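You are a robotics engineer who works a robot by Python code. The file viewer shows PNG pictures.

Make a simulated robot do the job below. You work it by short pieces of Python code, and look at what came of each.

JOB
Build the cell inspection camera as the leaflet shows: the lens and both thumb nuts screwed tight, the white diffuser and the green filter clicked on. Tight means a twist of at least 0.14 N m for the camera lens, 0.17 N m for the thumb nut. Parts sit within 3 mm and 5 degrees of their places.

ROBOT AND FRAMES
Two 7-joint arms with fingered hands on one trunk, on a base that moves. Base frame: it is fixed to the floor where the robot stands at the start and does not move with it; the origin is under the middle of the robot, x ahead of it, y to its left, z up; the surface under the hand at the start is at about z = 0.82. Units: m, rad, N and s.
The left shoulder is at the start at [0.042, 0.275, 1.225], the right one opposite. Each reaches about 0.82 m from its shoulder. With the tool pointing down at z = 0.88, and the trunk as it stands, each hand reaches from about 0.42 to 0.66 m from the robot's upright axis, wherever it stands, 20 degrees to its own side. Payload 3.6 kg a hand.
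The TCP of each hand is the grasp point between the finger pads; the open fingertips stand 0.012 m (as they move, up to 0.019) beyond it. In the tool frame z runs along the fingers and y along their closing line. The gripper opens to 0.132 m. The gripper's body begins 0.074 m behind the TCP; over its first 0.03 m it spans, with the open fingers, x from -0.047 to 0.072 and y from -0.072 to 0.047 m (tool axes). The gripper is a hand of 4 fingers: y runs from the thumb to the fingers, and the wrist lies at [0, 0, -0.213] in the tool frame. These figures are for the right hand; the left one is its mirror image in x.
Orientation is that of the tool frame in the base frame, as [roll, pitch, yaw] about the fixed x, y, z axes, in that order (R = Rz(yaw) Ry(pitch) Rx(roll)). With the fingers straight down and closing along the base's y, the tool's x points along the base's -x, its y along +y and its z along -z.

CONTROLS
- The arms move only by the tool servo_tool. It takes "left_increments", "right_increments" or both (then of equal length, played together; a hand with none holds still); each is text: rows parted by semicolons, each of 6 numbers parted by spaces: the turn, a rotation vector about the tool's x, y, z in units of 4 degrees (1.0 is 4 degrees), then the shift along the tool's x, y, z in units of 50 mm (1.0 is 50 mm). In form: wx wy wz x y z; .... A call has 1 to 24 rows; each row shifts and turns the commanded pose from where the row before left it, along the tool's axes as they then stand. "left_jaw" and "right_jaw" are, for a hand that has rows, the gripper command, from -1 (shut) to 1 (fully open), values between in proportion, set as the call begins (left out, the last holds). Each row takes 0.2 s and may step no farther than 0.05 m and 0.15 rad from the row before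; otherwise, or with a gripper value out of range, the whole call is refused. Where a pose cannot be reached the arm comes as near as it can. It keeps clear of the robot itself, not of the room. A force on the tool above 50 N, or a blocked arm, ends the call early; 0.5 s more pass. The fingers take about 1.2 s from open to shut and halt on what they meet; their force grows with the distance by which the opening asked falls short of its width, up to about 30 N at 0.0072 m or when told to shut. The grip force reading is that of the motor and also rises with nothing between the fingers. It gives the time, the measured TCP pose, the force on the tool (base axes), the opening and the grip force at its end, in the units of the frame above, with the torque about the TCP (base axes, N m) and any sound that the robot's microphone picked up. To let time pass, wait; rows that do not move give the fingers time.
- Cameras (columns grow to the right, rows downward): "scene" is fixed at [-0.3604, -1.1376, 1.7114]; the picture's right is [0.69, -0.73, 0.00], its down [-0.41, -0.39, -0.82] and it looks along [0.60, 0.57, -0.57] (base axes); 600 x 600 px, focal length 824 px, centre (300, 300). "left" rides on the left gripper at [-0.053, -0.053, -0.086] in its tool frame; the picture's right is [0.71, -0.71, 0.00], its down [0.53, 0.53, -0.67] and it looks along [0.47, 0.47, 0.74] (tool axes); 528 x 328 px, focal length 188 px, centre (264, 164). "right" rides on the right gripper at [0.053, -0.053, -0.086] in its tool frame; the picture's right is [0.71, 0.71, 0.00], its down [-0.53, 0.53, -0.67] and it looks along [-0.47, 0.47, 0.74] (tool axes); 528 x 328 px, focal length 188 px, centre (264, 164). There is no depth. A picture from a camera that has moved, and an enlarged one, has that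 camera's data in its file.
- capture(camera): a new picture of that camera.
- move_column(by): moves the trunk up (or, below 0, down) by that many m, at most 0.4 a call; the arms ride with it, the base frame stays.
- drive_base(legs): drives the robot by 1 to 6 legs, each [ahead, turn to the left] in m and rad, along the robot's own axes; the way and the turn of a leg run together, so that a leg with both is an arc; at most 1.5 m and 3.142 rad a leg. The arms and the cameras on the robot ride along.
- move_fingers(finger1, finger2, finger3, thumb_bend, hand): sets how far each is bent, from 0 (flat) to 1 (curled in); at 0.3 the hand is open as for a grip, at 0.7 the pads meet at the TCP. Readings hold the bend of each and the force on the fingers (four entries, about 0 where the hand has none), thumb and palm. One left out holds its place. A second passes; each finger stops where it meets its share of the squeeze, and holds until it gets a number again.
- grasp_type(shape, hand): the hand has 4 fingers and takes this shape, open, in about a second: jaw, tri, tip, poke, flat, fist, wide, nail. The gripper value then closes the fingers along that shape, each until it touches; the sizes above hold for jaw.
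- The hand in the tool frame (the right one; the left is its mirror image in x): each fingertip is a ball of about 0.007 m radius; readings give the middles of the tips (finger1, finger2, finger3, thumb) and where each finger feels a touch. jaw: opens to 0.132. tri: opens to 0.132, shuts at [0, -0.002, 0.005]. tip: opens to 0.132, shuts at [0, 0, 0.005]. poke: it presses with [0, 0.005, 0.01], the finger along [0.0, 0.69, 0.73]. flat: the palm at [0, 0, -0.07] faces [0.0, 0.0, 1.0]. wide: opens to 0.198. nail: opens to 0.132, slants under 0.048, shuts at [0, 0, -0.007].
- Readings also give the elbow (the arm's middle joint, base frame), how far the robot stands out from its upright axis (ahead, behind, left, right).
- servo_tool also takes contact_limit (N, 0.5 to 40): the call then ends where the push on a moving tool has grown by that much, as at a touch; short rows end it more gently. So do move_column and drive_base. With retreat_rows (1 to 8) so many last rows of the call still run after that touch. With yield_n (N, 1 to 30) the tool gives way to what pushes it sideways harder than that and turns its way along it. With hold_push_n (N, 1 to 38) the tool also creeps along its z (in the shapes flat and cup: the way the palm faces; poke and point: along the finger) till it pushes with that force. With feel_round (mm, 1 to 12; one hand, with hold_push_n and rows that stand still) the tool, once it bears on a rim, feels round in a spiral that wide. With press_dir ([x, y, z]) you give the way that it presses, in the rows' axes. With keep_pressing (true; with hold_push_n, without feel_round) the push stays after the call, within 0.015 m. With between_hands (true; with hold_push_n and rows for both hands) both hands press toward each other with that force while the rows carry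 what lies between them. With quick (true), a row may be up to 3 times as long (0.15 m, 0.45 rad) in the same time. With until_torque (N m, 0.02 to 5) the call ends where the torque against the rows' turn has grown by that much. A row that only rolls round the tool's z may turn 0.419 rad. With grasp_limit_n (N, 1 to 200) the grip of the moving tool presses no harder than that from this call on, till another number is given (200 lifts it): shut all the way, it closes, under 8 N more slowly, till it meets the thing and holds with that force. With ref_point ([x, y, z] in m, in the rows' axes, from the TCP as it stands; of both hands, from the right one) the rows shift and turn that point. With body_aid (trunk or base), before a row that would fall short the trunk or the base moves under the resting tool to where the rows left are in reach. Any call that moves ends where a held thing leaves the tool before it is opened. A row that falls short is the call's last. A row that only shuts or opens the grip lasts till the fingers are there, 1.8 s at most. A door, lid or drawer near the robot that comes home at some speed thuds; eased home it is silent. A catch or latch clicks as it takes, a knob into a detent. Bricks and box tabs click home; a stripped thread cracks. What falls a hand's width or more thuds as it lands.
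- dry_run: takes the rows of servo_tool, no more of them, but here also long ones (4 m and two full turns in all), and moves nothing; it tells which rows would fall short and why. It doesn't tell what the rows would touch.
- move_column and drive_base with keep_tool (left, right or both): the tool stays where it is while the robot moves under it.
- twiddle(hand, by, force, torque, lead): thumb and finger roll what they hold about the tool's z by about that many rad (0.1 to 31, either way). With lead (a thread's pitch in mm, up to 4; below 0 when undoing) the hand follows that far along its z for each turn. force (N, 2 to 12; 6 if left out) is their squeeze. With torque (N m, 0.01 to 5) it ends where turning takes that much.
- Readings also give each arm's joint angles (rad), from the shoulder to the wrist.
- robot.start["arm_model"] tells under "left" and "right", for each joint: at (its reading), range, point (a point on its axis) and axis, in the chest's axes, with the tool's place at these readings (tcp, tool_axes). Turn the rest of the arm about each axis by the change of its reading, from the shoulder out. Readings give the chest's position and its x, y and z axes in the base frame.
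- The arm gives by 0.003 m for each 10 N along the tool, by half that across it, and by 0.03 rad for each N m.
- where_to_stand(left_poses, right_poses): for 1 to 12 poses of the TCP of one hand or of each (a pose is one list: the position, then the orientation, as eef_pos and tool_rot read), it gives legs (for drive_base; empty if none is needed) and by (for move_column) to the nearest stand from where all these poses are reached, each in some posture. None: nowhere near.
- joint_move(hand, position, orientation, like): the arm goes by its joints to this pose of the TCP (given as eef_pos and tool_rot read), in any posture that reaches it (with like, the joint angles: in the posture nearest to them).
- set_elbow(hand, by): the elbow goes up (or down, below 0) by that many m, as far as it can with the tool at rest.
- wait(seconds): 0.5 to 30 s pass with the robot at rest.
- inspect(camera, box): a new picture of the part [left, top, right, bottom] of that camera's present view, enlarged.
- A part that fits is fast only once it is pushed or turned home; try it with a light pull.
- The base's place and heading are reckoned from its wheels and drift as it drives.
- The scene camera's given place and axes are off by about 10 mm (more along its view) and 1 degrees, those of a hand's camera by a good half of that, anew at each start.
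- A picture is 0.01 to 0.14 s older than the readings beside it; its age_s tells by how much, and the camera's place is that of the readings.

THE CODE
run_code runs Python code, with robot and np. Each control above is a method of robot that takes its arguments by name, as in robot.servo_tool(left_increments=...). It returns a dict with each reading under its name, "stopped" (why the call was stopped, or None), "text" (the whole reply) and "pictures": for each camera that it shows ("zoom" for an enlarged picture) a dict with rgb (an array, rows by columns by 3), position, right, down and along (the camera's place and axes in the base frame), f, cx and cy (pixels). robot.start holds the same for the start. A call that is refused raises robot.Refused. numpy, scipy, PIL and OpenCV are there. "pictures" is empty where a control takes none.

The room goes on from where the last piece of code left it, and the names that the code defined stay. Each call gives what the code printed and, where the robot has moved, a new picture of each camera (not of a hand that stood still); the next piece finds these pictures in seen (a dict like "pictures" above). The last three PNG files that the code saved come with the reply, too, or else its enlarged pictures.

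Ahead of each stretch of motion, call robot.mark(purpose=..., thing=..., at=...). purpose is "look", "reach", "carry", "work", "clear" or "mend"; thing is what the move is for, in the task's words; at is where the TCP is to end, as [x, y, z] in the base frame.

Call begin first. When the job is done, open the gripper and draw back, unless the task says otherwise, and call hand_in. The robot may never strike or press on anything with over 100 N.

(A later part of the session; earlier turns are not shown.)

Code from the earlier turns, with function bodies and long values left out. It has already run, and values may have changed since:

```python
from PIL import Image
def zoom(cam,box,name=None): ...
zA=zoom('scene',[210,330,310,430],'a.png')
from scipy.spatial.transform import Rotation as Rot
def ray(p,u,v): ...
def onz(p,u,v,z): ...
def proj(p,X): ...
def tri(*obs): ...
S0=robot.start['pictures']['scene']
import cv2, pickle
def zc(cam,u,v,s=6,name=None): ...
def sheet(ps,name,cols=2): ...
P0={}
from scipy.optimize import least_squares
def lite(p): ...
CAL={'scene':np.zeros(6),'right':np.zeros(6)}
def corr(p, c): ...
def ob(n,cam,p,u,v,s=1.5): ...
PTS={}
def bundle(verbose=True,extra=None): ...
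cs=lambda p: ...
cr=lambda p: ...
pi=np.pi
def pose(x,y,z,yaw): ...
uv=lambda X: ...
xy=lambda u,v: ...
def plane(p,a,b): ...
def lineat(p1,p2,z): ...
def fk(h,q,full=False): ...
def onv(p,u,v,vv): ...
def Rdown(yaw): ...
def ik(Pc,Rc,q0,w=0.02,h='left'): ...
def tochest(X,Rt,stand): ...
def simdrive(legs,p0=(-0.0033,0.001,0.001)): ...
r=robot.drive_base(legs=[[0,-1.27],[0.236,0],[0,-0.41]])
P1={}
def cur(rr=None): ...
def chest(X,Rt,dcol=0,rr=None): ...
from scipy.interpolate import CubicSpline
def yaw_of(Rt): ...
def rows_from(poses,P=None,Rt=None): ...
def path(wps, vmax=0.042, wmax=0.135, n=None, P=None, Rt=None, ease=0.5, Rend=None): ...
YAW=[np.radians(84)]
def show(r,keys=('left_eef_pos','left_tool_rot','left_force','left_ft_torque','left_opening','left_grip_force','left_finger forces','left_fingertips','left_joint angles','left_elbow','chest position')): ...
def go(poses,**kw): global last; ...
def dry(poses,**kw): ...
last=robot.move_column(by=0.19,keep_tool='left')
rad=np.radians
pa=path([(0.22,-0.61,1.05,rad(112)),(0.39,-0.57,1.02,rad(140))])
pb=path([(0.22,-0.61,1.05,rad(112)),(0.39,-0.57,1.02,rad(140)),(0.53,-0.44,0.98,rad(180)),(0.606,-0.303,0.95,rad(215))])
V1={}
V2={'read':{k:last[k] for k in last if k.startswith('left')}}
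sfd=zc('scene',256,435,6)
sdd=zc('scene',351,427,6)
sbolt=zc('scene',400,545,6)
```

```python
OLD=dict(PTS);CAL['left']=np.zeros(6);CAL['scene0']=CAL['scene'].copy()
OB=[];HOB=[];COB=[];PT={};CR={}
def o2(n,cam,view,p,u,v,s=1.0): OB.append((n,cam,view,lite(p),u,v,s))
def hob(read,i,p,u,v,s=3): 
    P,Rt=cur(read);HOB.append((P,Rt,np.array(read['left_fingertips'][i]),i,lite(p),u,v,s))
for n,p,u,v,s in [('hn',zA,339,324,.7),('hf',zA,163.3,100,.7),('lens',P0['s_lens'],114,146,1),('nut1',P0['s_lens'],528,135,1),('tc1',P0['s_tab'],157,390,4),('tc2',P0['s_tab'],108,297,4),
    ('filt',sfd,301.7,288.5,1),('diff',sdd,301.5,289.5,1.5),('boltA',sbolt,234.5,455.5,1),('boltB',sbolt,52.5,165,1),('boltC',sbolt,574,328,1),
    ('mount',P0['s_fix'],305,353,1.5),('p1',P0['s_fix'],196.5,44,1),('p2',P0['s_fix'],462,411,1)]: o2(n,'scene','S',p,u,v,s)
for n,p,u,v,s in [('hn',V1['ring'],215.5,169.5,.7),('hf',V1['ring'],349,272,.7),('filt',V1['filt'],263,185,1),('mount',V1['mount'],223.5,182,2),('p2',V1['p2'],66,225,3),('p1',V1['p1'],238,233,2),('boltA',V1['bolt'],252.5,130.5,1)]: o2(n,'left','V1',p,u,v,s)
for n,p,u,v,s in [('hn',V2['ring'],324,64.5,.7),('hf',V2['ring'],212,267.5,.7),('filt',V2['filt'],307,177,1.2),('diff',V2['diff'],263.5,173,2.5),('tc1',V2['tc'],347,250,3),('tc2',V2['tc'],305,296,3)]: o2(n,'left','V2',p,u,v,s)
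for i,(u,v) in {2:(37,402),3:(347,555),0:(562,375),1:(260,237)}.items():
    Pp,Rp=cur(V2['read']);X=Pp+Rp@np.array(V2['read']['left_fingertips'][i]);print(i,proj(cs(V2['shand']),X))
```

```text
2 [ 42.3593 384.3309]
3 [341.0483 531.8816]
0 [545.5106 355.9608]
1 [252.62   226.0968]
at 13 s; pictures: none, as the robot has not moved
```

```python
for i,(u,v) in {2:(37,402),3:(347,555),0:(562,375),1:(260,237)}.items(): hob(V2['read'],i,V2['shand'],u,v)
for i,(u,v) in {0:(448,468),1:(524,190),3:(50,437)}.items(): hob(r,i,P1['s_hand'],u,v,4)
ZP2={'tc1':(0.82,0.004),'tc2':(0.82,0.004),'nut1':(0.8352,0.004),'lens':(0.8787,0.004)}
SZ2=[('hn','hf',0.0001),('boltA','boltB',0.0001),('boltA','boltC',0.0001),('p1','p2',0.0001),('tc1','tc2',0.001)]
TIPV=np.array([0.003,0.0]);VW={}
def extra2(P):
    o=[]
    if 'mount' in P: o+=list(((P['p1']+P['p2'])/2-P['mount'])[:2]/0.0001)
    o.append((np.linalg.norm(P['p1']-P['p2'])-np.linalg.norm(P['hn']-P['hf']))/0.0001)
    return o
def cams(p,cam,view,c=None,vw=None):
    c=c or CAL;vw=VW if vw is None else vw
    q=corr(p,c[cam])
    if view in vw: q=corr(q,vw[view])
    return q
def projN(q,X):
    d=np.atleast_2d(X)-q['position'];z=d@q['along']
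    return np.stack([q['cx']+q['f']*(d@q['right'])/z,q['cy']+q['f']*(d@q['down'])/z],1)
def circ_res(q,uvs,C,Rad):
    # px distance of picture points from the level circle (C,Rad)
    d=q['along']+np.outer((uvs[:,0]-q['cx'])/q['f'],q['right'])+np.outer((uvs[:,1]-q['cy'])/q['f'],q['down'])
    X=q['position']+d*((C[2]-q['position'][2])/d[:,2])[:,None]
    e=X[:,:2]-C[:2];n=np.linalg.norm(e,axis=1);e=e/n[:,None]
    Y=np.c_[C[:2]+e*Rad,np.full(len(n),C[2])];Tn=np.c_[-e[:,1],e[:,0],0*n]
    a=projN(q,Y);t=projN(q,Y+1e-4*Tn)-a;t/=np.linalg.norm(t,axis=1)[:,None]
    w=uvs-a;return w[:,0]*t[:,1]-w[:,1]*t[:,0]
def bundle2(verbose=True):
    global TIPV
    names=sorted({o[0] for o in OB}|{o[0] for o in COB});views=sorted({o[2] for o in OB+COB if o[1]=='left'});rn=sorted({o[5] for o in COB})
    for n in names:
        if n not in PT:
            oo=[o for o in OB if o[0]==n]
            PT[n]=OLD[n].copy() if n in OLD else (tri(*[(cams(o[3],o[1],o[2]),o[4],o[5]) for o in oo])[0] if len(oo)>1 else onz(cams(oo[0][3],oo[0][1],oo[0][2]),oo[0][4],oo[0][5],0.83))
    for v in views: VW.setdefault(v,np.zeros(6))
    x0=np.concatenate([CAL['scene'],CAL['left'],TIPV]+[PT[n] for n in names]+[VW[v] for v in views]+[[CR[k] for k in rn]])
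    a=14;b=a+3*len(names);cc=b+6*len(views)
    def unpack(x): return {'scene':x[:6],'left':x[6:12]},x[12:14],{n:x[a+3*i:a+3+3*i] for i,n in enumerate(names)},{v:x[b+6*i:b+6+6*i] for i,v in enumerate(views)},dict(zip(rn,x[cc:]))
    def res(x):
        c,tv,P,vw,cr_=unpack(x);r=[]
        for n,cam,view,p,u,v,s in OB: r+=list((proj(cams(p,cam,view,c,vw),P[n])-[u,v])/s)
        for Pp,Rp,t,i,p,u,v,s in HOB:
            e=np.array([[-1,0,0],[0,1,0],[1,0,0],[0,-1,0]][i]);X=Pp+Rp@(t+e*tv[0]+[0,0,tv[1]])
            r+=list((proj(corr(p,c['scene']),X)-[u,v])/s)
        for n,cam,view,p,uvs,rk,s in COB: r+=list(circ_res(cams(p,cam,view,c,vw),uvs,P[n],cr_[rk])/s)
        r+=list(x[:6]/[.02,.02,.03,.015,.015,.02])+list(x[6:12]/[.01,.01,.01,.005,.005,.012])+[(tv[0]-.003)/.002,tv[1]/.002]
        for v in views: r+=list(vw[v]/[.001,.001,.001,.0003,.0003,.0003])
        for n,(z,s) in ZP2.items(): r.append((P[n][2]-z)/s)
        for m,n,s in SZ2: r.append((P[m][2]-P[n][2])/s)
        r+=extra2(P)
        return np.array(r)
    s=least_squares(res,x0,x_scale=0.01,loss='soft_l1',f_scale=2,max_nfev=40)
    c,TIPV,P,vw,cr_=unpack(s.x);CAL.update(c);PT.update(P);VW.update(vw);CR.update(cr_)
    sd=np.sqrt(np.diag(np.linalg.pinv(s.jac.T@s.jac)))
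    if verbose:
        print('cost',round(s.cost,1),'n',len(s.fun));print('scene',CAL['scene'],sd[:6]);print('left',CAL['left'],sd[6:12]);print('tip',TIPV,np.round(s.fun[2*len(OB):2*len(OB)+2*len(HOB)],1))
        for i,n in enumerate(names):
            print(n,PT[n],(sd[a+3*i:a+3+3*i]*1000).round(1),[(o[2],*np.round(s.fun[2*k:2*k+2]*o[6],1).tolist()) for k,o in enumerate(OB) if o[0]==n])
        print({v:(VW[v]*1000).round(1).tolist() for v in views},{k:round(v,5) for k,v in CR.items()})
bundle2()
cl=lambda p,view=None:cams(p,'left',view)
```

```text
cost 5.9 n 106
scene [ 0.0001  0.0147 -0.0206  0.0104  0.0066  0.0206] [0.0027 0.003  0.0026 0.0033 0.0036 0.0033]
left [ 0.0008 -0.0042  0.0007  0.0026  0.0038 -0.008 ] [0.0032 0.0048 0.0029 0.002  0.0017 0.0021]
tip [0.0014 0.0007] [-0.1 -1.   0.   0.2  0.3  0.1 -0.5  0.2  0.5 -0.  -0.5  0.4 -0.2 -0. ]
boltA [ 0.2285 -0.7784  0.8305] [1.5 0.9 2.4] [('S', 0.2, -0.4), ('V1', 0.3, -0.6)]
boltB [ 0.2606 -0.7014  0.8305] [1.4 1.  2.4] [('S', 0.0, -0.0)]
boltC [ 0.3057 -0.8103  0.8305] [1.7 1.  2.4] [('S', 0.0, -0.0)]
diff [ 0.3966 -0.5724  0.8303] [1.2 1.  2.2] [('S', 0.8, 0.3), ('V2', 0.7, 1.9)]
filt [ 0.2812 -0.484   0.8326] [1.  0.8 2. ] [('S', -0.2, -0.4), ('V1', -0.2, -0.5), ('V2', -0.1, -0.3)]
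hf [ 0.4023 -0.3124  0.835 ] [0.9 1.2 2. ] [('S', 0.1, 0.1), ('V1', 0.5, 0.1), ('V2', -0.2, 0.0)]
hn [ 0.3691 -0.4167  0.835 ] [0.9 1.  2. ] [('S', -0.1, 0.1), ('V1', -0.4, 0.1), ('V2', 0.1, -0.0)]
lens [ 0.6117 -0.2946  0.8787] [5.3 4.6 4. ] [('S', 0.0, 0.0)]
mount [ 0.2822 -0.756   0.8927] [1.6 0.9 2.3] [('S', -0.1, 0.2), ('V1', 0.2, 1.0)]
nut1 [ 0.7638 -0.3391  0.8352] [6.  4.3 4. ] [('S', 0.0, 0.0)]
p1 [ 0.3035 -0.7055  0.9329] [1.5 0.9 2.2] [('S', -0.0, 0.4), ('V1', -0.7, 0.7)]
p2 [ 0.261  -0.8064  0.9329] [1.7 0.9 2.2] [('S', -0.1, 0.0), ('V1', -0.1, 1.7)]
tc1 [ 0.3683 -0.1204  0.8207] [1.8 2.8 2.2] [('S', -0.1, -1.4), ('V2', 0.5, -1.1)]
tc2 [ 0.388  -0.0708  0.8208] [1.9 3.  2.2] [('S', -0.5, -0.7), ('V2', -0.0, -1.2)]
{'V1': [-0.1, 0.1, -0.0, 0.0, 0.0, -0.1], 'V2': [0.1, -0.1, 0.1, -0.0, 0.0, 0.1]} {}
at 13 s; pictures: none, as the robot has not moved
```

```python
def jaw(o): return float(np.clip(2*o/0.132-1,-1,1))
def rd(): return {k:last[k] for k in last if k.startswith('left')}
pb=path([(0.525,-0.43,0.985,rad(178)),(0.6117,-0.2946,0.935,rad(215))]);dry(pb)
go(pb,left_jaw=jaw(0.09))
V3={'read':rd()}
p=robot.capture(camera='left')['pictures']['left']
for n in ('lens','hn','hf','filt','tc1','tc2','diff'): print(n,proj(cl(p),PT[n]))
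```

```text
12 rows: every row is in reach
left fingertips at the last pose, as now bent (base frame): [[0.67, -0.251, 0.931], [0.568, -0.233, 0.931], [0.55, -0.335, 0.931], [0.652, -0.353, 0.931]]
t 16.1 stopped None
  left_eef_pos [0.6102, -0.2939, 0.9331]
  left_tool_rot [3.137, -0.005, -2.531]
  left_force [-0.2, 0.9, -0.3]
  left_ft_torque [0.01, -0.01, -0.03]
  left_opening 0.0884
  left_grip_force 0.0
  left_finger forces [0.0, 0.0, 0.0, 0.1, 0.0, 0.1]
  left_fingertips [[-0.0514, 0.0004, 0.005], [0.0002, 0.0514, 0.0058], [0.0516, 0.0003, 0.0039], [-0.0006, -0.0514, 0.0053]]
  left_joint angles [-0.836, 1.651, -0.653, 2.197, -2.88, 0.482, 1.911]
  left_elbow [0.7141, -0.2576, 1.4157]
  chest position [0.124, -0.2368, 1.3902]
 > left joints allow a turn about the tool's z of: [4.887, -1.745]
  err [-0.0015  0.0007 -0.0019] rows 12
lens [262.715 111.882]
hn [353.9357 211.96  ]
hf [294.6303 207.2175]
filt [381.4206 231.4193]
tc1 [201.1534 220.332 ]
tc2 [174.0857 217.475 ]
diff [455.187  190.6363]
at 16 s; pictures: scene, left
```

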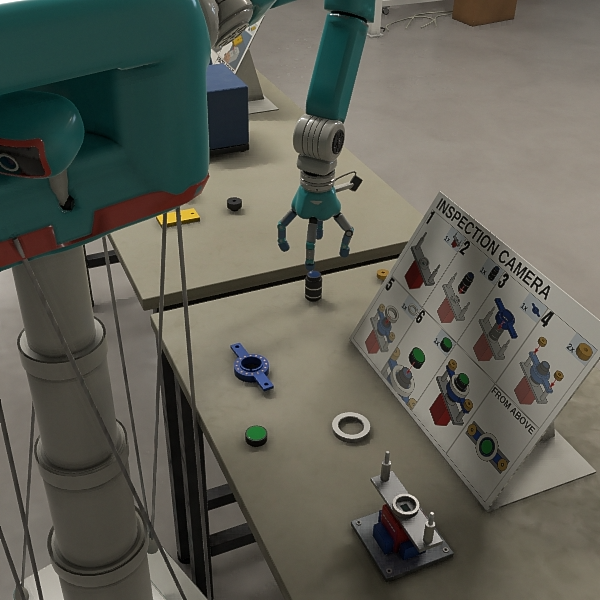

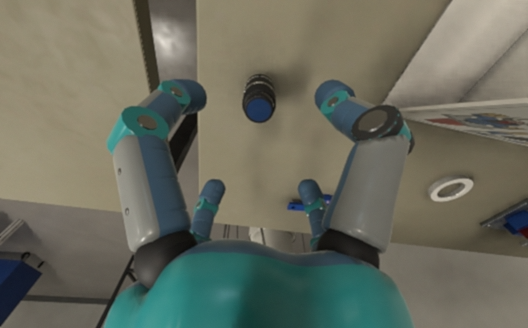

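```python
V3['lens']=zc('left',260,100,6);V3['diff']=zc('left',452,189,6);V3['ring']=zc('left',300,205,6);V3['fix']=zc('left',490,215,6)
V3['shand']=zc('scene',315,255,6)
sheet([V3[k] for k in ['lens','diff','ring','fix']],'a.png')
def up(p,name,box=None,k=2,pts=None,curves=None,gamma=1.0,grid=0):
    im=p['rgb'];box=box or (0,0,im.shape[1],im.shape[0]);l,t,rr,b=box
    im=cv2.resize(im[t:b,l:rr],None,fx=k,fy=k,interpolation=cv2.INTER_CUBIC)
    if gamma!=1: im=(255*(im/255.)**gamma).astype(np.uint8)
    im=np.ascontiguousarray(im)
    if grid:
        for x in range(-(-l//grid)*grid,rr,grid): cv2.line(im,(int((x-l)*k),0),(int((x-l)*k),8),(255,255,0),1);cv2.putText(im,str(x),(int((x-l)*k)+2,20),0,0.4,(255,255,0),1)
        for y in range(-(-t//grid)*grid,b,grid): cv2.line(im,(0,int((y-t)*k)),(8,int((y-t)*k)),(255,255,0),1);cv2.putText(im,str(y),(10,int((y-t)*k)+4),0,0.4,(255,255,0),1)
    for c in (curves or []):
        for x,y in c: cv2.circle(im,(int(round((x-l)*k-.5)),int(round((y-t)*k-.5))),1,(255,0,0),-1)
    for x,y in (pts or []): cv2.drawMarker(im,(int(round((x-l)*k-.5)),int(round((y-t)*k-.5))),(0,255,255),cv2.MARKER_CROSS,12,1)
    if name: Image.fromarray(im).save(name)
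    return im
up(V3['shand'],'b.png',k=1.5,gamma=0.7)
up(V3['lens'],'c.png',box=(130,0,400,328),k=3,gamma=0.6,grid=20);
```

```text
at 16 s; pictures: a.png, b.png, c.png
```

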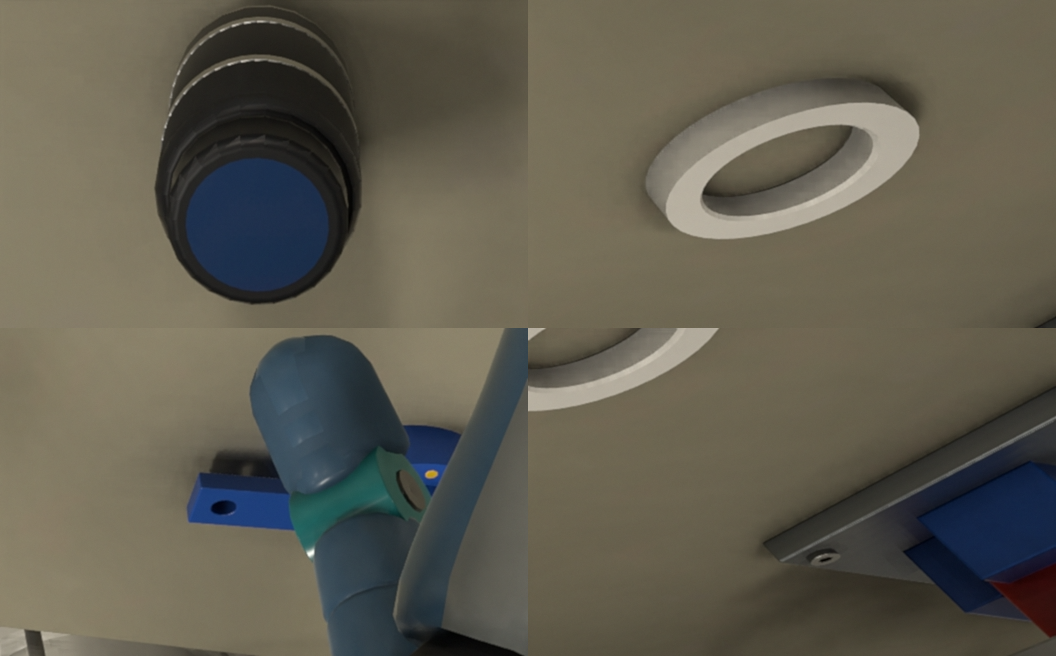

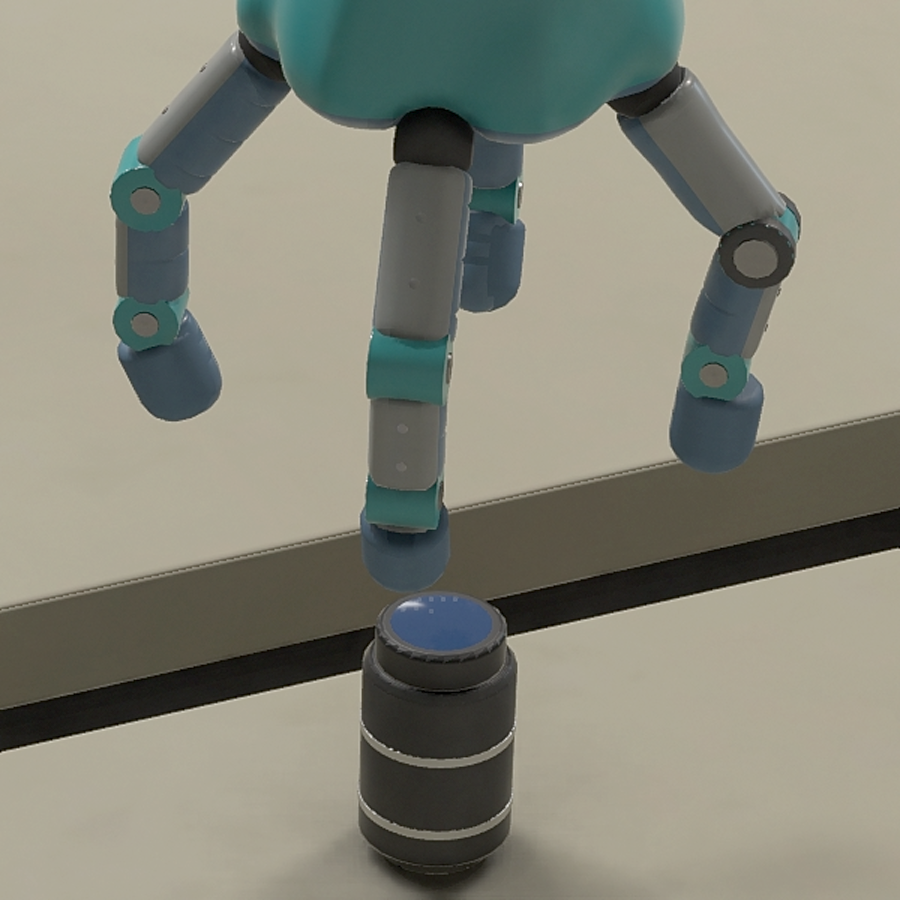

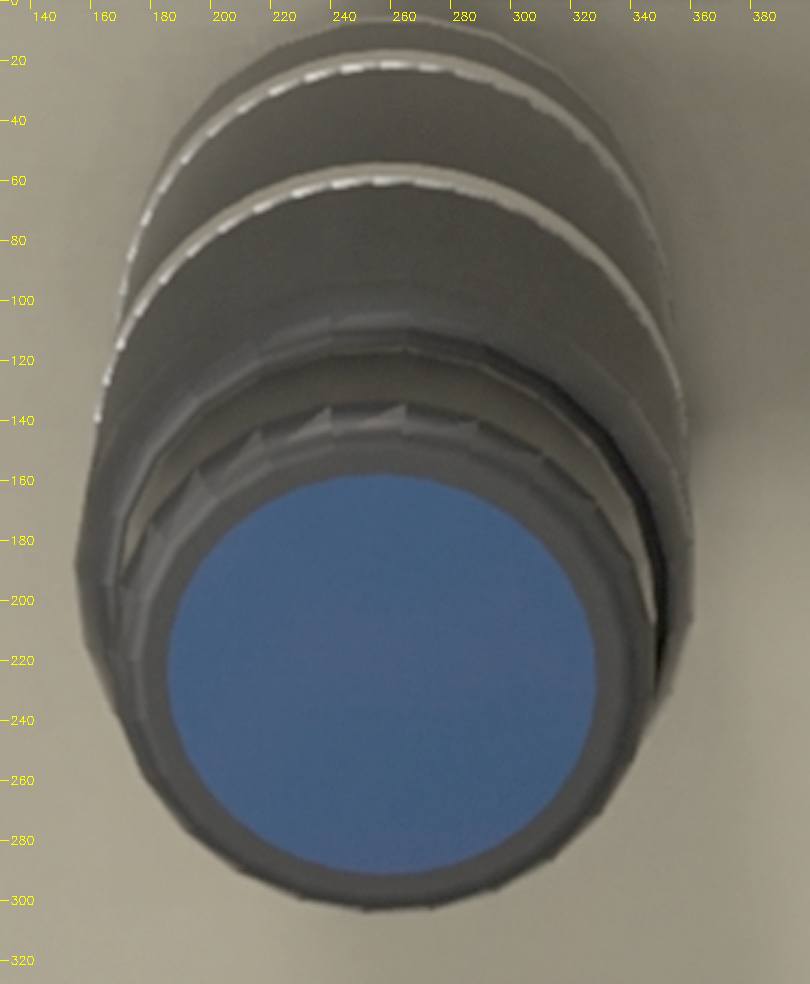

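```python
from scipy.ndimage import map_coordinates,gaussian_filter,gaussian_filter1d
def circ(C,Rad,n=72,a0=0,a1=2*pi):
    a=np.linspace(a0,a1,n,endpoint=False);return np.c_[C[0]+Rad*np.cos(a),C[1]+Rad*np.sin(a),np.full(n,C[2])]
CH={'gray':lambda im:im.mean(2),'blue':lambda im:im[...,2]-im[...,0],'green':lambda im:im[...,1]-(im[...,0]+im[...,2])/2,'gold':lambda im:im[...,0]-im[...,2],'red':lambda im:im[...,0]}
def edges(p,q,C,Rad,ch='gray',pol=1,sr=6,n=48,a0=0,a1=2*pi,thr=1.5):
    # pol=+1: inside brighter than outside
    im=gaussian_filter(CH[ch](p['rgb'].astype(float)),0.8)
    a=projN(q,circ(C,Rad,n,a0,a1));b=projN(q,circ(C,Rad,n,a0+1e-3,a1+1e-3));c=projN(q,C)[0]
    t=b-a;t/=np.linalg.norm(t,axis=1)[:,None];N=np.c_[t[:,1],-t[:,0]];N*=np.sign(((a-c)*N).sum(1))[:,None]
    ss=np.arange(-sr,sr+.01,.25);out=[]
    for x,nn in zip(a,N):
        pp=x+np.outer(ss,nn)
        if pp.min()<1 or pp[:,0].max()>im.shape[1]-1 or pp[:,1].max()>im.shape[0]-1: continue
        g=-np.gradient(map_coordinates(im,[pp[:,1]-.5,pp[:,0]-.5],order=3,prefilter=False),.25)
        g=g*pol if pol else np.abs(g)
        k=np.argmax(g)
        if 0<k<len(ss)-1 and g[k]>thr: out.append(pp[k])
    return np.array(out)
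def fitc(sets,C,Rad,fixz=False,fixr=False):
    def f(x):
        Cc=np.array([x[0],x[1],C[2] if fixz else x[2]]);rr=Rad if fixr else x[3]
        return np.concatenate([circ_res(q,e,Cc,rr) for q,e in sets]+[[(x[2]-C[2])*1,(x[3]-Rad)*1]])
    s=least_squares(f,[*C,Rad],x_scale=1e-3,loss='cauchy',f_scale=0.7)
    return np.array([s.x[0],s.x[1],C[2] if fixz else s.x[2]]),(Rad if fixr else s.x[3]),s.fun[:-2]
def track(p,q,C,Rad,ch,pol,srs=(14,5,3),fixr=False,**kw):
    C=np.array(C,float)
    for sr in srs:
        e=edges(p,q,C,Rad,ch,pol,sr,**kw);C,Rad,res=fitc([(q,e)],C,Rad,fixz=True,fixr=fixr)
    e=e[np.abs(res)<1.5]
    return e,C,Rad,float(np.sqrt(np.mean(res[np.abs(res)<1.5]**2)))
DBG=[]
def addc(n,cam,view,p,rk,Rad,ch,pol,at=None,**kw):
    q=cams(p,cam,view);C=PT[n] if at is None else onz(q,*at,PT[n][2])
    e,C,Rr,rms=track(p,q,C,CR.get(rk,Rad),ch,pol,**kw);CR.setdefault(rk,Rr)
    COB[:]=[o for o in COB if not(o[0]==n and o[2]==view and o[5]==rk)]
    OB[:]=[o for o in OB if not(o[0]==n and o[2]==view)]
    COB.append((n,cam,view,lite(p),e,rk,0.5*np.sqrt(len(e)/4)));print(n,view,rk,len(e),C,round(Rr,5),round(rms,2))
    im=up(p,None,k=1,curves=[e]);DBG.append(im)
addc('lens','left','V3',V3['lens'],'glass',0.0115,'blue',1,at=(257,224))
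addc('lens','scene','S',P0['s_lens'],'glass',0.0115,'blue',1,at=(114,146))
addc('filt','scene','S',sfd,'green',0.0143,'green',1);addc('filt','left','V1',V1['filt'],'green',0.0143,'green',1);addc('filt','left','V2',V2['filt'],'green',0.0143,'green',1)
addc('diff','scene','S',sdd,'dout',0.0293,'gray',1);addc('diff','left','V2',V2['diff'],'dout',0.0293,'gray',1);addc('diff','left','V3',V3['diff'],'dout',0.0293,'gray',1,at=(264,171))
o2('hf','left','V3',V3['ring'],223.5,179.5,1);o2('boltB','left','V3',V3['fix'],296.5,230.5,1.5)
del ZP2['lens']
bundle2()
sheet([d for d in DBG if d.shape[0]==328],'a.png');sheet([d for d in DBG if d.shape[0]==600],'b.png');DBG.clear()
```

```text
lens V3 glass 48 [ 0.6134 -0.2916  0.8787] 0.01015 0.15
lens S glass 47 [ 0.6121 -0.2943  0.8787] 0.01039 0.25
filt S green 48 [ 0.2811 -0.4841  0.8326] 0.0144 0.31
filt V1 green 48 [ 0.2815 -0.484   0.8326] 0.0144 0.15
filt V2 green 48 [ 0.2813 -0.4836  0.8326] 0.01445 0.14
diff S dout 48 [ 0.3965 -0.5721  0.8303] 0.02889 0.3
diff V2 dout 48 [ 0.3965 -0.5716  0.8303] 0.02873 0.18
diff V3 dout 48 [ 0.3971 -0.5665  0.8303] 0.0285 0.32
cost 12.1 n 486
scene [-0.0035  0.0107 -0.0188  0.0149  0.0024  0.0172] [0.0016 0.0015 0.002  0.0018 0.0025 0.0024]
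left [ 0.003  -0.     -0.      0.0024  0.0042 -0.0097] [0.0018 0.0018 0.0017 0.0009 0.0013 0.0015]
tip [0.0015 0.0006] [-0.1 -1.  -0.2  0.2  0.2 -0.3 -0.3 -0.1  0.4  0.3 -0.5  0.7  0.2  0.4]
boltA [ 0.2279 -0.7792  0.8301] [1.  0.7 1.8] [('S', 0.2, -0.5), ('V1', 0.2, -0.7)]
boltB [ 0.2599 -0.702   0.8301] [0.8 0.7 1.8] [('S', 0.2, 0.0), ('V3', -0.5, 0.3)]
boltC [ 0.3051 -0.8111  0.8301] [1.1 0.8 1.8] [('S', 0.0, 0.0)]
diff [ 0.3957 -0.572   0.8295] [0.6 0.6 1.8] []
filt [ 0.2797 -0.4841  0.8327] [0.5 0.4 1.8] []
hf [ 0.4007 -0.3118  0.8345] [0.5 0.5 1.8] [('S', 0.0, 0.2), ('V1', 0.4, 0.5), ('V2', -0.2, -0.1), ('V3', -0.2, 0.2)]
hn [ 0.3677 -0.4163  0.8345] [0.4 0.5 1.8] [('S', -0.2, 0.3), ('V1', -0.5, 0.2), ('V2', -0.0, 0.1)]
lens [ 0.6127 -0.2919  0.876 ] [0.6 0.8 1.8] []
mount [ 0.2822 -0.7566  0.8922] [1.  0.7 1.9] [('S', 0.3, 0.3), ('V1', 0.3, 1.3)]
nut1 [ 0.7602 -0.3399  0.8352] [5.7 4.2 4. ] [('S', 0.0, -0.0)]
p1 [ 0.3033 -0.706   0.9326] [0.9 0.6 1.8] [('S', -0.2, 0.4), ('V1', -1.2, 1.0)]
p2 [ 0.2611 -0.8072  0.9326] [1.1 0.7 1.8] [('S', -0.2, 0.1), ('V1', 0.1, 2.1)]
tc1 [ 0.3659 -0.1196  0.8205] [1.4 2.3 2. ] [('S', -0.0, -1.0), ('V2', 0.4, -0.8)]
tc2 [ 0.3855 -0.0699  0.8206] [1.5 2.5 2.1] [('S', -0.4, -0.4), ('V2', -0.1, -0.8)]
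{'V1': [0.5, -0.9, 0.2, -0.1, -0.2, -0.1], 'V2': [-0.7, -0.0, 0.2, 0.1, 0.2, 0.3], 'V3': [0.2, 0.9, -0.4, 0.1, -0.1, -0.2]} {'glass': np.float64(0.01042), 'green': np.float64(0.01445), 'dout': np.float64(0.02893)}
at 16 s; pictures: a.png, b.png
```

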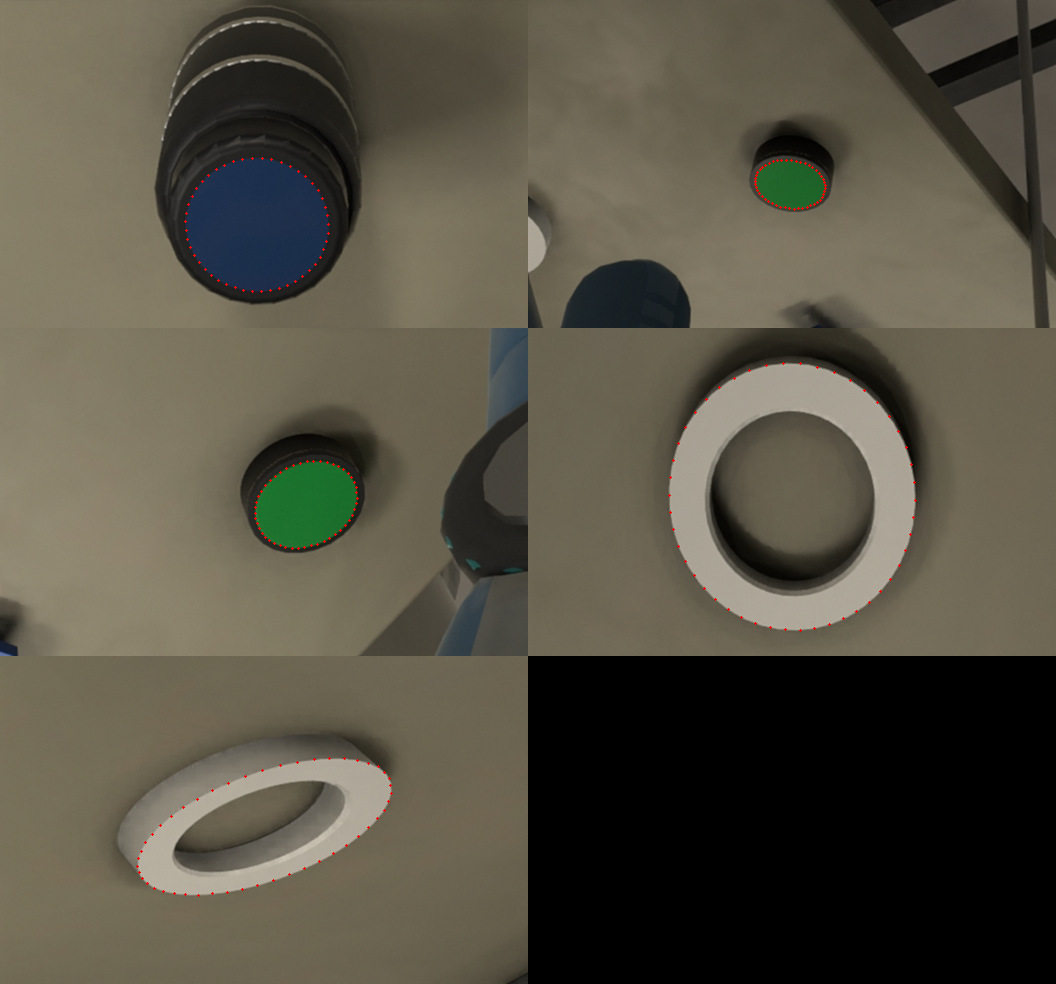

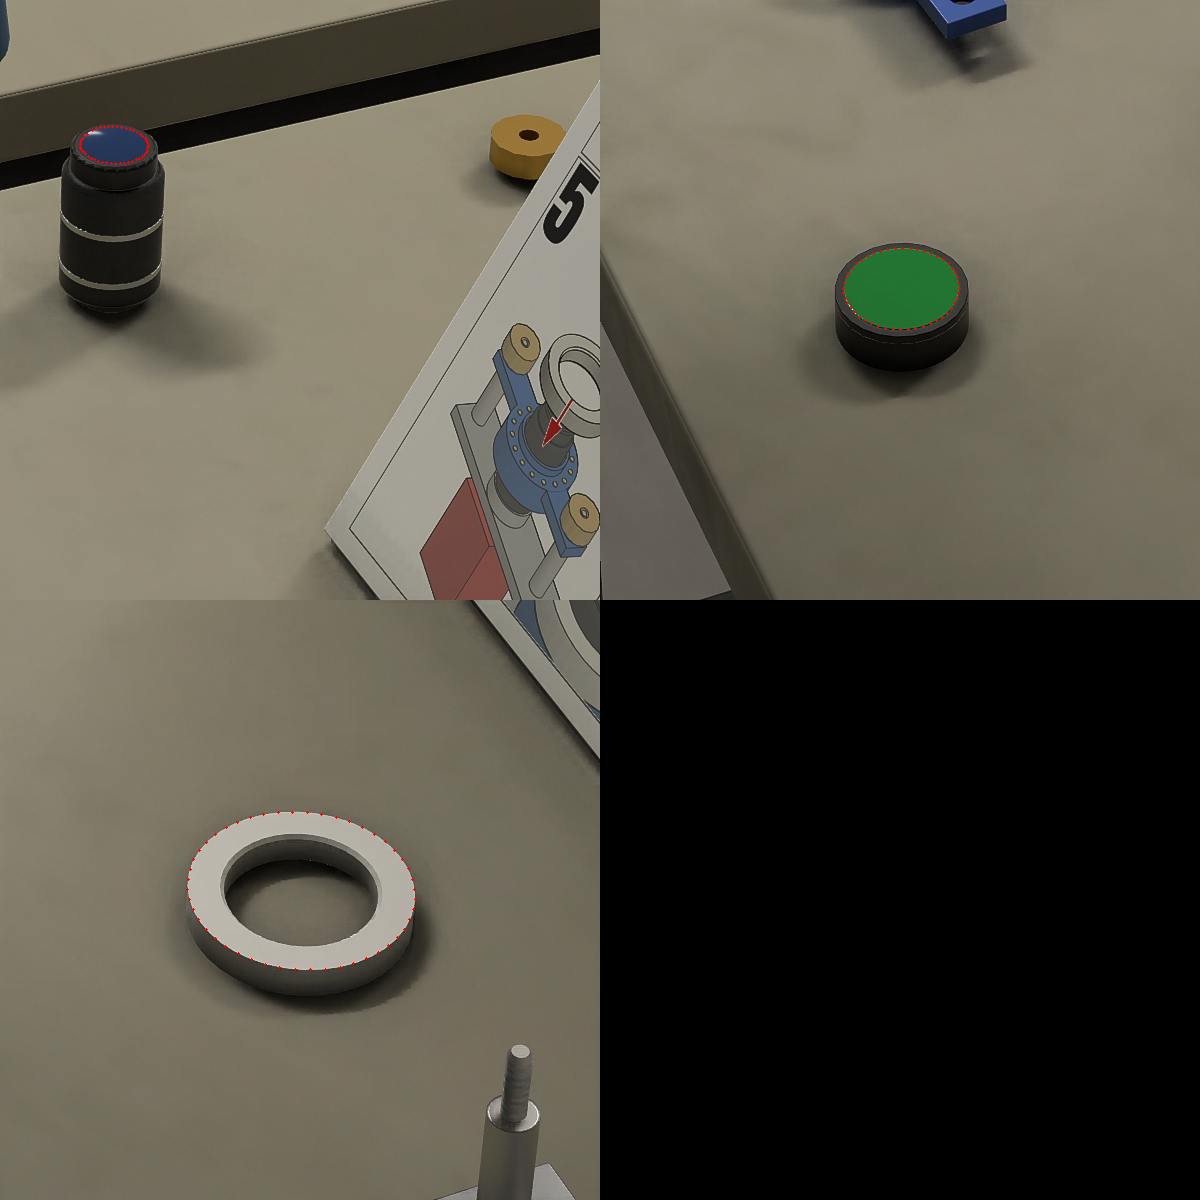

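```python
def still(n=1): return '; '.join(['0 0 0 0 0 0']*n)
def grip(o,n=1,**kw):
    global last
    last=robot.servo_tool(left_increments=still(n),left_jaw=(-1 if o is None else jaw(o)),**kw);show(last);return last
pc=path([(0.6127,-0.2919,0.866,rad(215))],vmax=0.02);dry(pc)
go(pc,left_jaw=jaw(0.055))
V4={'read':rd()};V4['lens']=zc('left',260,150,3);V4['shand']=zc('scene',315,280,6)
e,C,Rr,rms=track(V4['lens'],cl(V4['lens']),PT['lens'],CR['glass'],'blue',1);print(C,Rr,rms,cur()[0])
up(V4['lens'],'a.png',curves=[e]);up(V4['shand'],'b.png',k=1.5,gamma=.7);
```

```text
4 rows: every row is in reach
left fingertips at the last pose, as now bent (base frame): [[0.655, -0.261, 0.864], [0.583, -0.248, 0.864], [0.57, -0.321, 0.864], [0.643, -0.333, 0.864]]
t 18.1 stopped None
  left_eef_pos [0.6149, -0.2909, 0.869]
  left_tool_rot [-3.139, -0.003, -2.531]
  left_force [-0.2, 0.3, 0.1]
  left_ft_torque [0.0, 0.04, 0.0]
  left_opening 0.0544
  left_grip_force 0.1
  left_finger forces [0.0, 0.0, 0.1, 0.0, 0.1, 0.1]
  left_fingertips [[-0.0347, -0.0005, 0.005], [0.0005, 0.0336, 0.0049], [0.0336, 0.0001, 0.0048], [0.0001, -0.034, 0.0046]]
  left_joint angles [-0.752, 1.377, -0.646, 1.984, -2.714, 0.525, 1.567]
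  left_elbow [0.707, -0.2121, 1.3454]
  chest position [0.124, -0.2367, 1.39]
 > left joints allow a turn about the tool's z of: [4.712, -3.316]
  err [0.0022 0.001  0.003 ] rows 4
Traceback (most recent call last):
  File "code25", line 29, in track
    e=edges(p,q,C,Rad,ch,pol,sr,**kw);C,Rad,res=fitc([(q,e)],C,Rad,fixz=True,fixr=fixr)
                                                ~~~~^^^^^^^^^^^^^^^^^^^^^^^^^^^^^^^^^^^
  File "code25", line 24, in fitc
    s=least_squares(f,[*C,Rad],x_scale=1e-3,loss='cauchy',f_scale=0.7)
  File "code25", line 23, in f
    return np.concatenate([circ_res(q,e,Cc,rr) for q,e in sets]+[[(x[2]-C[2])*1,(x[3]-Rad)*1]])
                           ~~~~~~~~^^^^^^^^^^^
  File "code22", line 22, in circ_res
    d=q['along']+np.outer((uvs[:,0]-q['cx'])/q['f'],q['right'])+np.outer((uvs[:,1]-q['cy'])/q['f'],q['down'])
                           ~~~^^^^^
IndexError: too many indices for array: array is 1-dimensional, but 2 were indexed
at 18 s; pictures: scene, left, 096_zoom.png, 097_zoom.png
```

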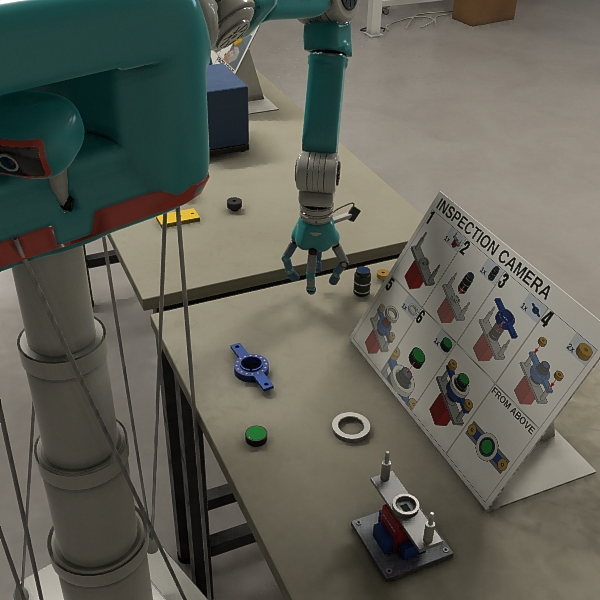

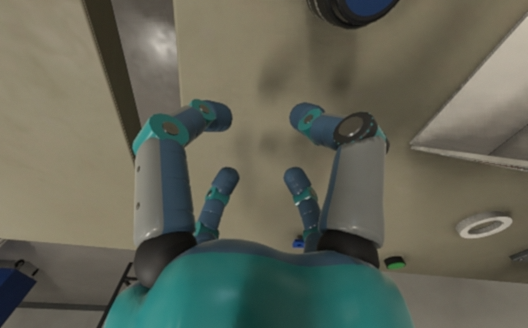

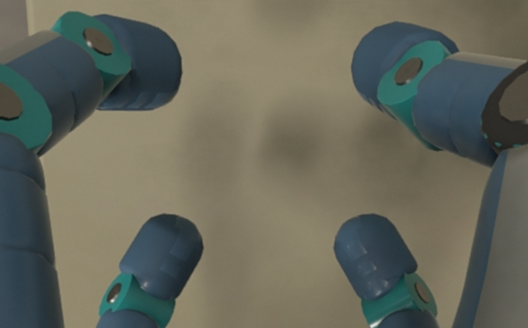

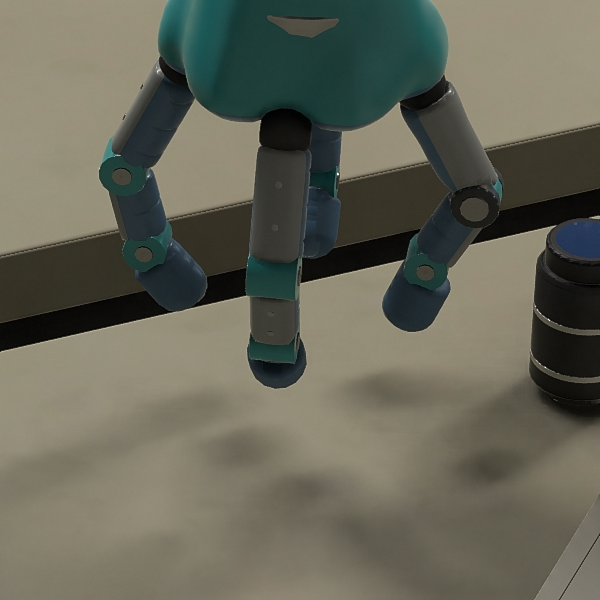

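```python
print(last['text'])
s1=zc('scene',365,282,6);l1_=zc('left',355,20,3)
q=cams(s1,'scene','S')
print(proj(q,PT['lens']))
up(s1,'a.png',k=1.5,gamma=.7,grid=50);up(l1_,'b.png',k=2,gamma=.7,grid=50)
sN=robot.capture(camera='scene')['pictures']['scene']
d=np.abs(sN['rgb'].astype(int)-S0['rgb'].astype(int)).max(2);Image.fromarray(np.clip(d*3,0,255).astype(np.uint8)).save('c.png')
```

```text
t: 18.1
left_eef_pos: [0.6149, -0.2909, 0.869]
left_tool_rot: [-3.139, -0.003, -2.531]
left_force: [-0.2, 0.3, 0.1]
left_ft_torque: [0.0, 0.04, 0.0]
left_opening: 0.0544
left_grip_force: 0.1
left_shape: jaw
left_bend: [0.54, 0.53, 0.53, 0.53]
left_finger forces: [0.0, 0.0, 0.1, 0.0, 0.1, 0.1]
left_fingertips: [[-0.0347, -0.0005, 0.005], [0.0005, 0.0336, 0.0049], [0.0336, 0.0001, 0.0048], [0.0001, -0.034, 0.0046]]
left_joint angles: [-0.752, 1.377, -0.646, 1.984, -2.714, 0.525, 1.567]
left_elbow: [0.707, -0.2121, 1.3454]
right_eef_pos: [-0.3496, -0.4973, 1.3363]
right_tool_rot: [3.142, -0.001, 1.463]
right_force: [0.1, -0.8, 0.1]
right_ft_torque: [0.01, 0.02, -0.03]
right_opening: 0.1323
right_grip_force: 0.1
right_shape: jaw
right_bend: [0.3, 0.3, 0.3, 0.3]
right_finger forces: [0.0, 0.0, 0.1, 0.1, 0.0, 0.0]
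right_fingertips: [[0.0722, -0.0005, 0.0051], [0.0001, 0.072, 0.0049], [-0.072, -0.0003, 0.005], [0.0002, -0.0732, 0.0048]]
right_joint angles: [0.127, 2.328, -0.096, 2.032, -0.853, 1.311, 1.885]
right_elbow: [-0.3858, -0.2151, 1.6065]
left joints allow a turn about the tool's z of: [4.712, -3.316]
trunk travel left (down, up): [-0.665, 0.011]
robot x, y, heading: [0.1255, -0.2412, -1.681]
stands out: [0.391, 0.254, 0.648, 0.585]
chest position: [0.124, -0.2367, 1.39]
chest axes: [[-0.1069, -0.9943, 0.0002], [0.9943, -0.1069, 0.0], [0.0, 0.0002, 1.0]]
[ -5.6085 253.1494]
at 18 s; pictures: a.png, b.png, c.png
```

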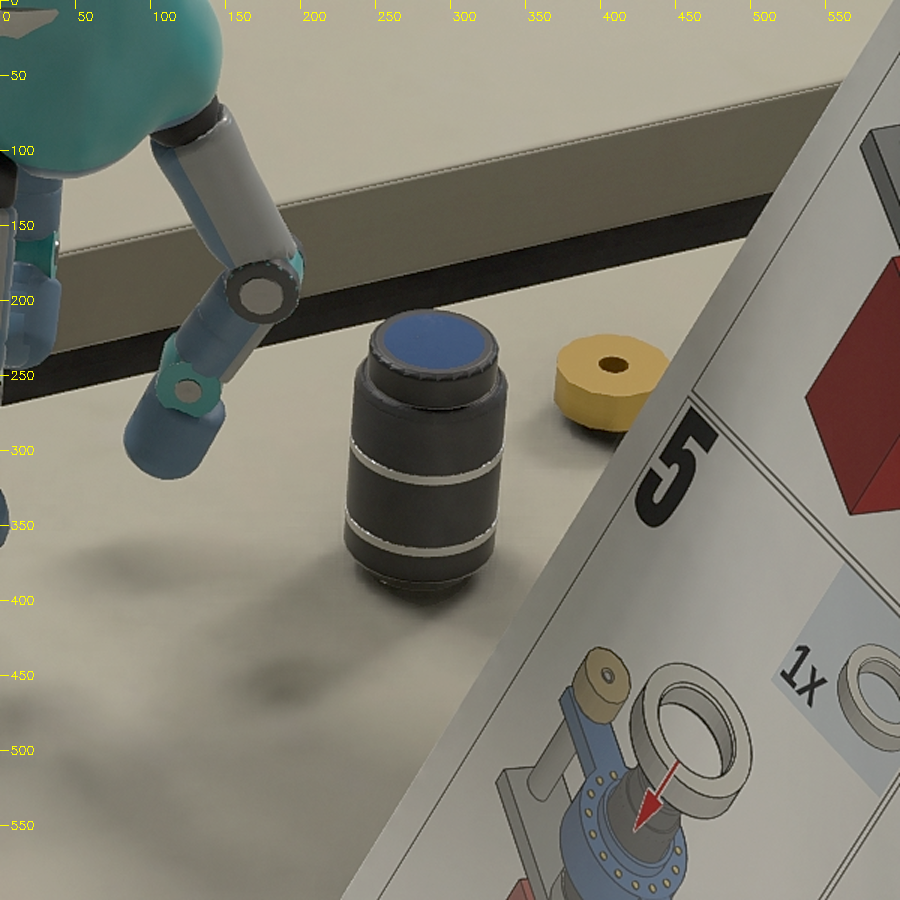

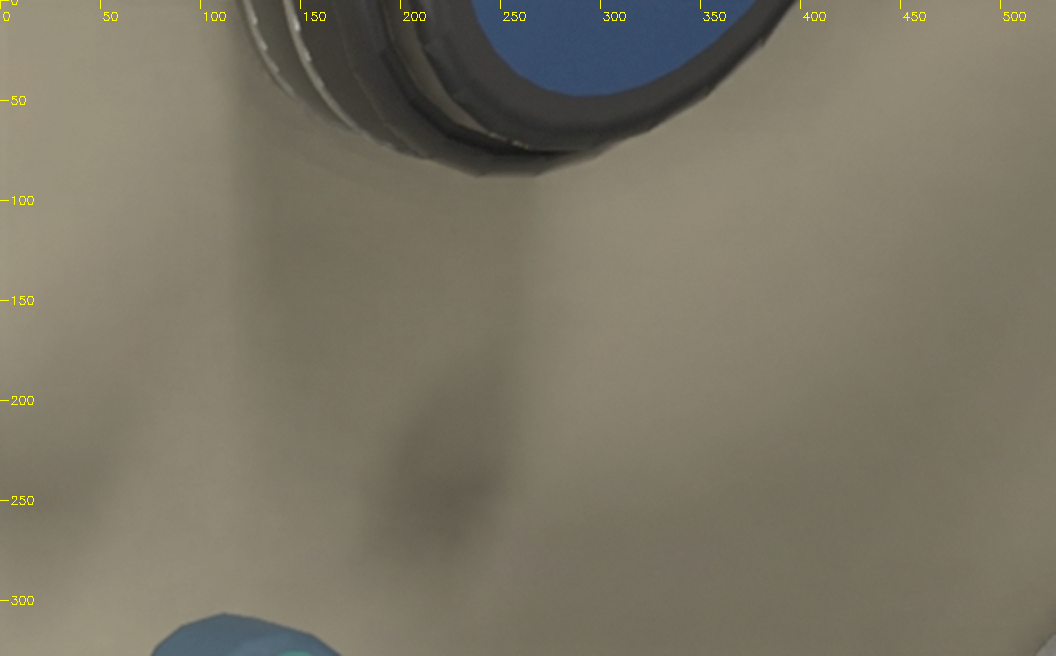

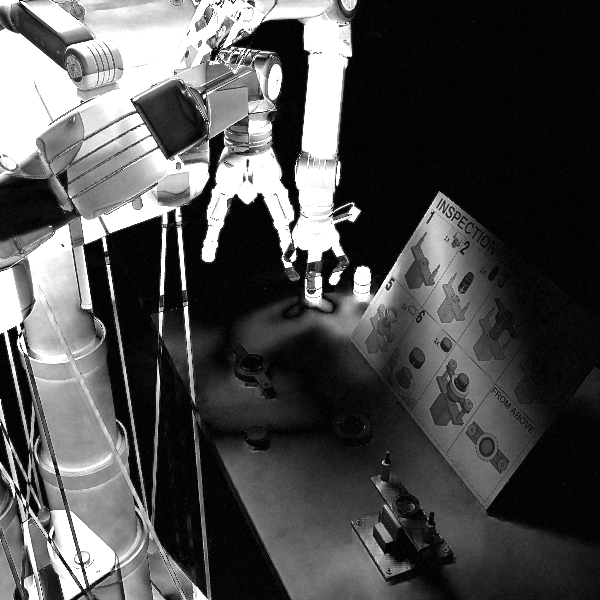

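```python
C0=onz(q,289,228,PT['lens'][2])
e,C,Rr,rms=track(s1,q,C0,CR['glass'],'blue',1);print(C,Rr,rms,uv(C),np.linalg.norm(C-PT['lens']))
ql=cl(l1_);e2=edges(l1_,ql,C,Rr,'blue',1,sr=14,n=96);print(len(e2))
C2,R2,res=fitc([(q,e),(ql,e2)],C,CR['glass'],fixr=True);print(C2,np.abs(res).mean())
print('nut1',track(s1,q,onz(q,409,243,0.835),0.0025,'gray',-1,srs=(5,3))[1:], proj(q,PT['nut1']))
PT['lens2']=C
pd=path([(0.620,-0.294,0.895,rad(215)),((0.615+C[0])/2,(-0.291+C[1])/2,0.912,rad(215)),(C[0]-0.003,C[1]+0.002,0.905,rad(215))],vmax=0.025);dry(pd)
print(np.array([p for p,_ in pd]))
```

```text
[ 0.6888 -0.3462  0.876 ] 0.010441203074148017 0.142858763527266 [0.3892 0.0769] 0.09348150846512147
27
[ 0.6889 -0.3463  0.876 ] 0.226676822118739
nut1 (array([ 0.7606, -0.3401,  0.835 ]), np.float64(0.0032083352422686254), 0.09336106970511186) [408. 243.]
6 rows: every row is in reach
left fingertips at the last pose, as now bent (base frame): [[0.712, -0.325, 0.9], [0.664, -0.316, 0.9], [0.656, -0.364, 0.9], [0.703, -0.372, 0.9]]
[[ 0.6167 -0.2917  0.8846]
 [ 0.6235 -0.2966  0.9002]
 [ 0.6402 -0.3096  0.9101]
 [ 0.6595 -0.3244  0.9118]
 [ 0.6744 -0.3357  0.9087]
 [ 0.6858 -0.3442  0.905 ]]
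at 18 s; pictures: scene
```

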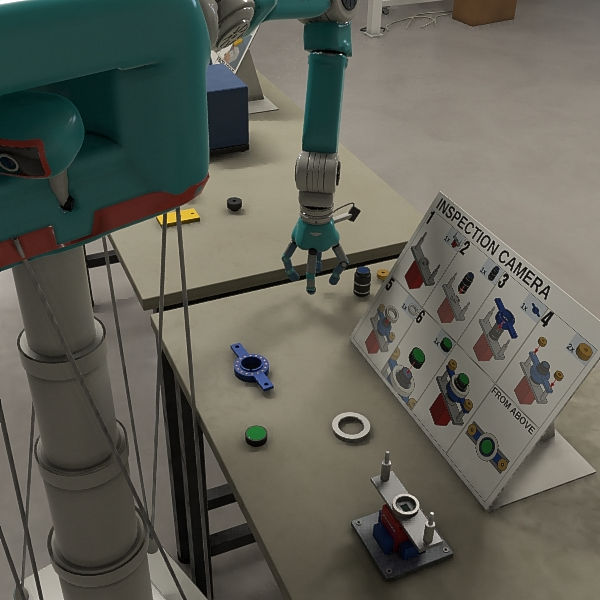

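```python
robot.mark(purpose="reach",thing="camera lens",at=[0.6888,-0.3462,0.866])
pd=path([(0.620,-0.294,0.895,rad(215)),(0.652,-0.3186,0.912,rad(215)),(0.6875,-0.3453,0.902,rad(215))],vmax=0.025)
go(pd)
def look_c(C,Rad,ch,pol,s=5,cam='left',**kw):
    p0=robot.capture(camera=cam)['pictures'][cam];u,v=proj(cams(p0,cam,None),C)
    p=zc(cam,u,v,s);q=cams(p,cam,None)
    e,C2,Rr,rms=track(p,q,C,Rad,ch,pol,**kw);return p,e,C2,Rr,rms
V5={'read':rd()}
V5['lens'],e,C,Rr,rms=look_c(PT['lens2'],CR['glass'],'blue',1);print(C,Rr,rms,len(e))
up(V5['lens'],'a.png',curves=[e])
if len(e)>35 and np.linalg.norm(C-PT['lens2'])<0.002:
    go(path([(C[0],C[1],0.866,rad(215))],vmax=0.012))
    V6={'read':rd()}
    V6['lens'],e,C,Rr,rms=look_c(PT['lens2'],CR['glass'],'blue',1,s=3);print(C,Rr,rms,len(e),cur()[0])
    up(V6['lens'],'b.png',curves=[e]);up(zc('scene',362,270,6),'c.png',k=1.5,gamma=.7)
```

```text
t 20.5 stopped None
  left_eef_pos [0.6866, -0.3453, 0.9001]
  left_tool_rot [3.141, 0.007, -2.529]
  left_force [-0.7, 0.8, -0.5]
  left_ft_torque [0.01, 0.0, -0.01]
  left_opening 0.0546
  left_grip_force 0.0
  left_finger forces [0.0, 0.0, 0.0, 0.1, 0.1, 0.1]
  left_fingertips [[-0.0347, -0.0005, 0.005], [0.0005, 0.0336, 0.0049], [0.0336, 0.0001, 0.0048], [0.0001, -0.034, 0.0046]]
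  left_joint angles [-0.559, 1.627, -0.792, 1.88, -2.281, 0.33, 1.349]
  left_elbow [0.7158, -0.2753, 1.397]
  chest position [0.1241, -0.2367, 1.3899]
 > left joints allow a turn about the tool's z of: [5.061, -3.316]
  err [-0.0009  0.     -0.0019] rows 6
[ 0.6895 -0.3466  0.876 ] 0.010378962103513755 0.13282554632300944 48
t 21.5 stopped None
  left_eef_pos [0.6887, -0.3466, 0.8669]
  left_tool_rot [3.14, -0.004, -2.531]
  left_force [0.0, -0.5, -0.4]
  left_ft_torque [0.01, 0.01, -0.01]
  left_opening 0.0546
  left_grip_force 0.0
  left_finger forces [0.0, 0.1, 0.0, 0.0, 0.0, 0.1]
  left_fingertips [[-0.0347, -0.0005, 0.005], [0.0005, 0.0336, 0.0049], [0.0336, 0.0001, 0.0048], [0.0001, -0.034, 0.0046]]
  left_joint angles [-0.469, 1.515, -0.857, 1.758, -2.213, 0.332, 1.225]
  left_elbow [0.7155, -0.2702, 1.3583]
  chest position [0.1242, -0.2368, 1.3899]
 > left joints allow a turn about the tool's z of: [5.061, -3.316]
  err [-0.0008  0.      0.0009] rows 3
[ 0.689  -0.3471  0.876 ] 0.010382222619731074 0.08814198546311271 48 [ 0.6887 -0.3466  0.8669]
at 22 s; pictures: scene, left, a.png, b.png, c.png
```

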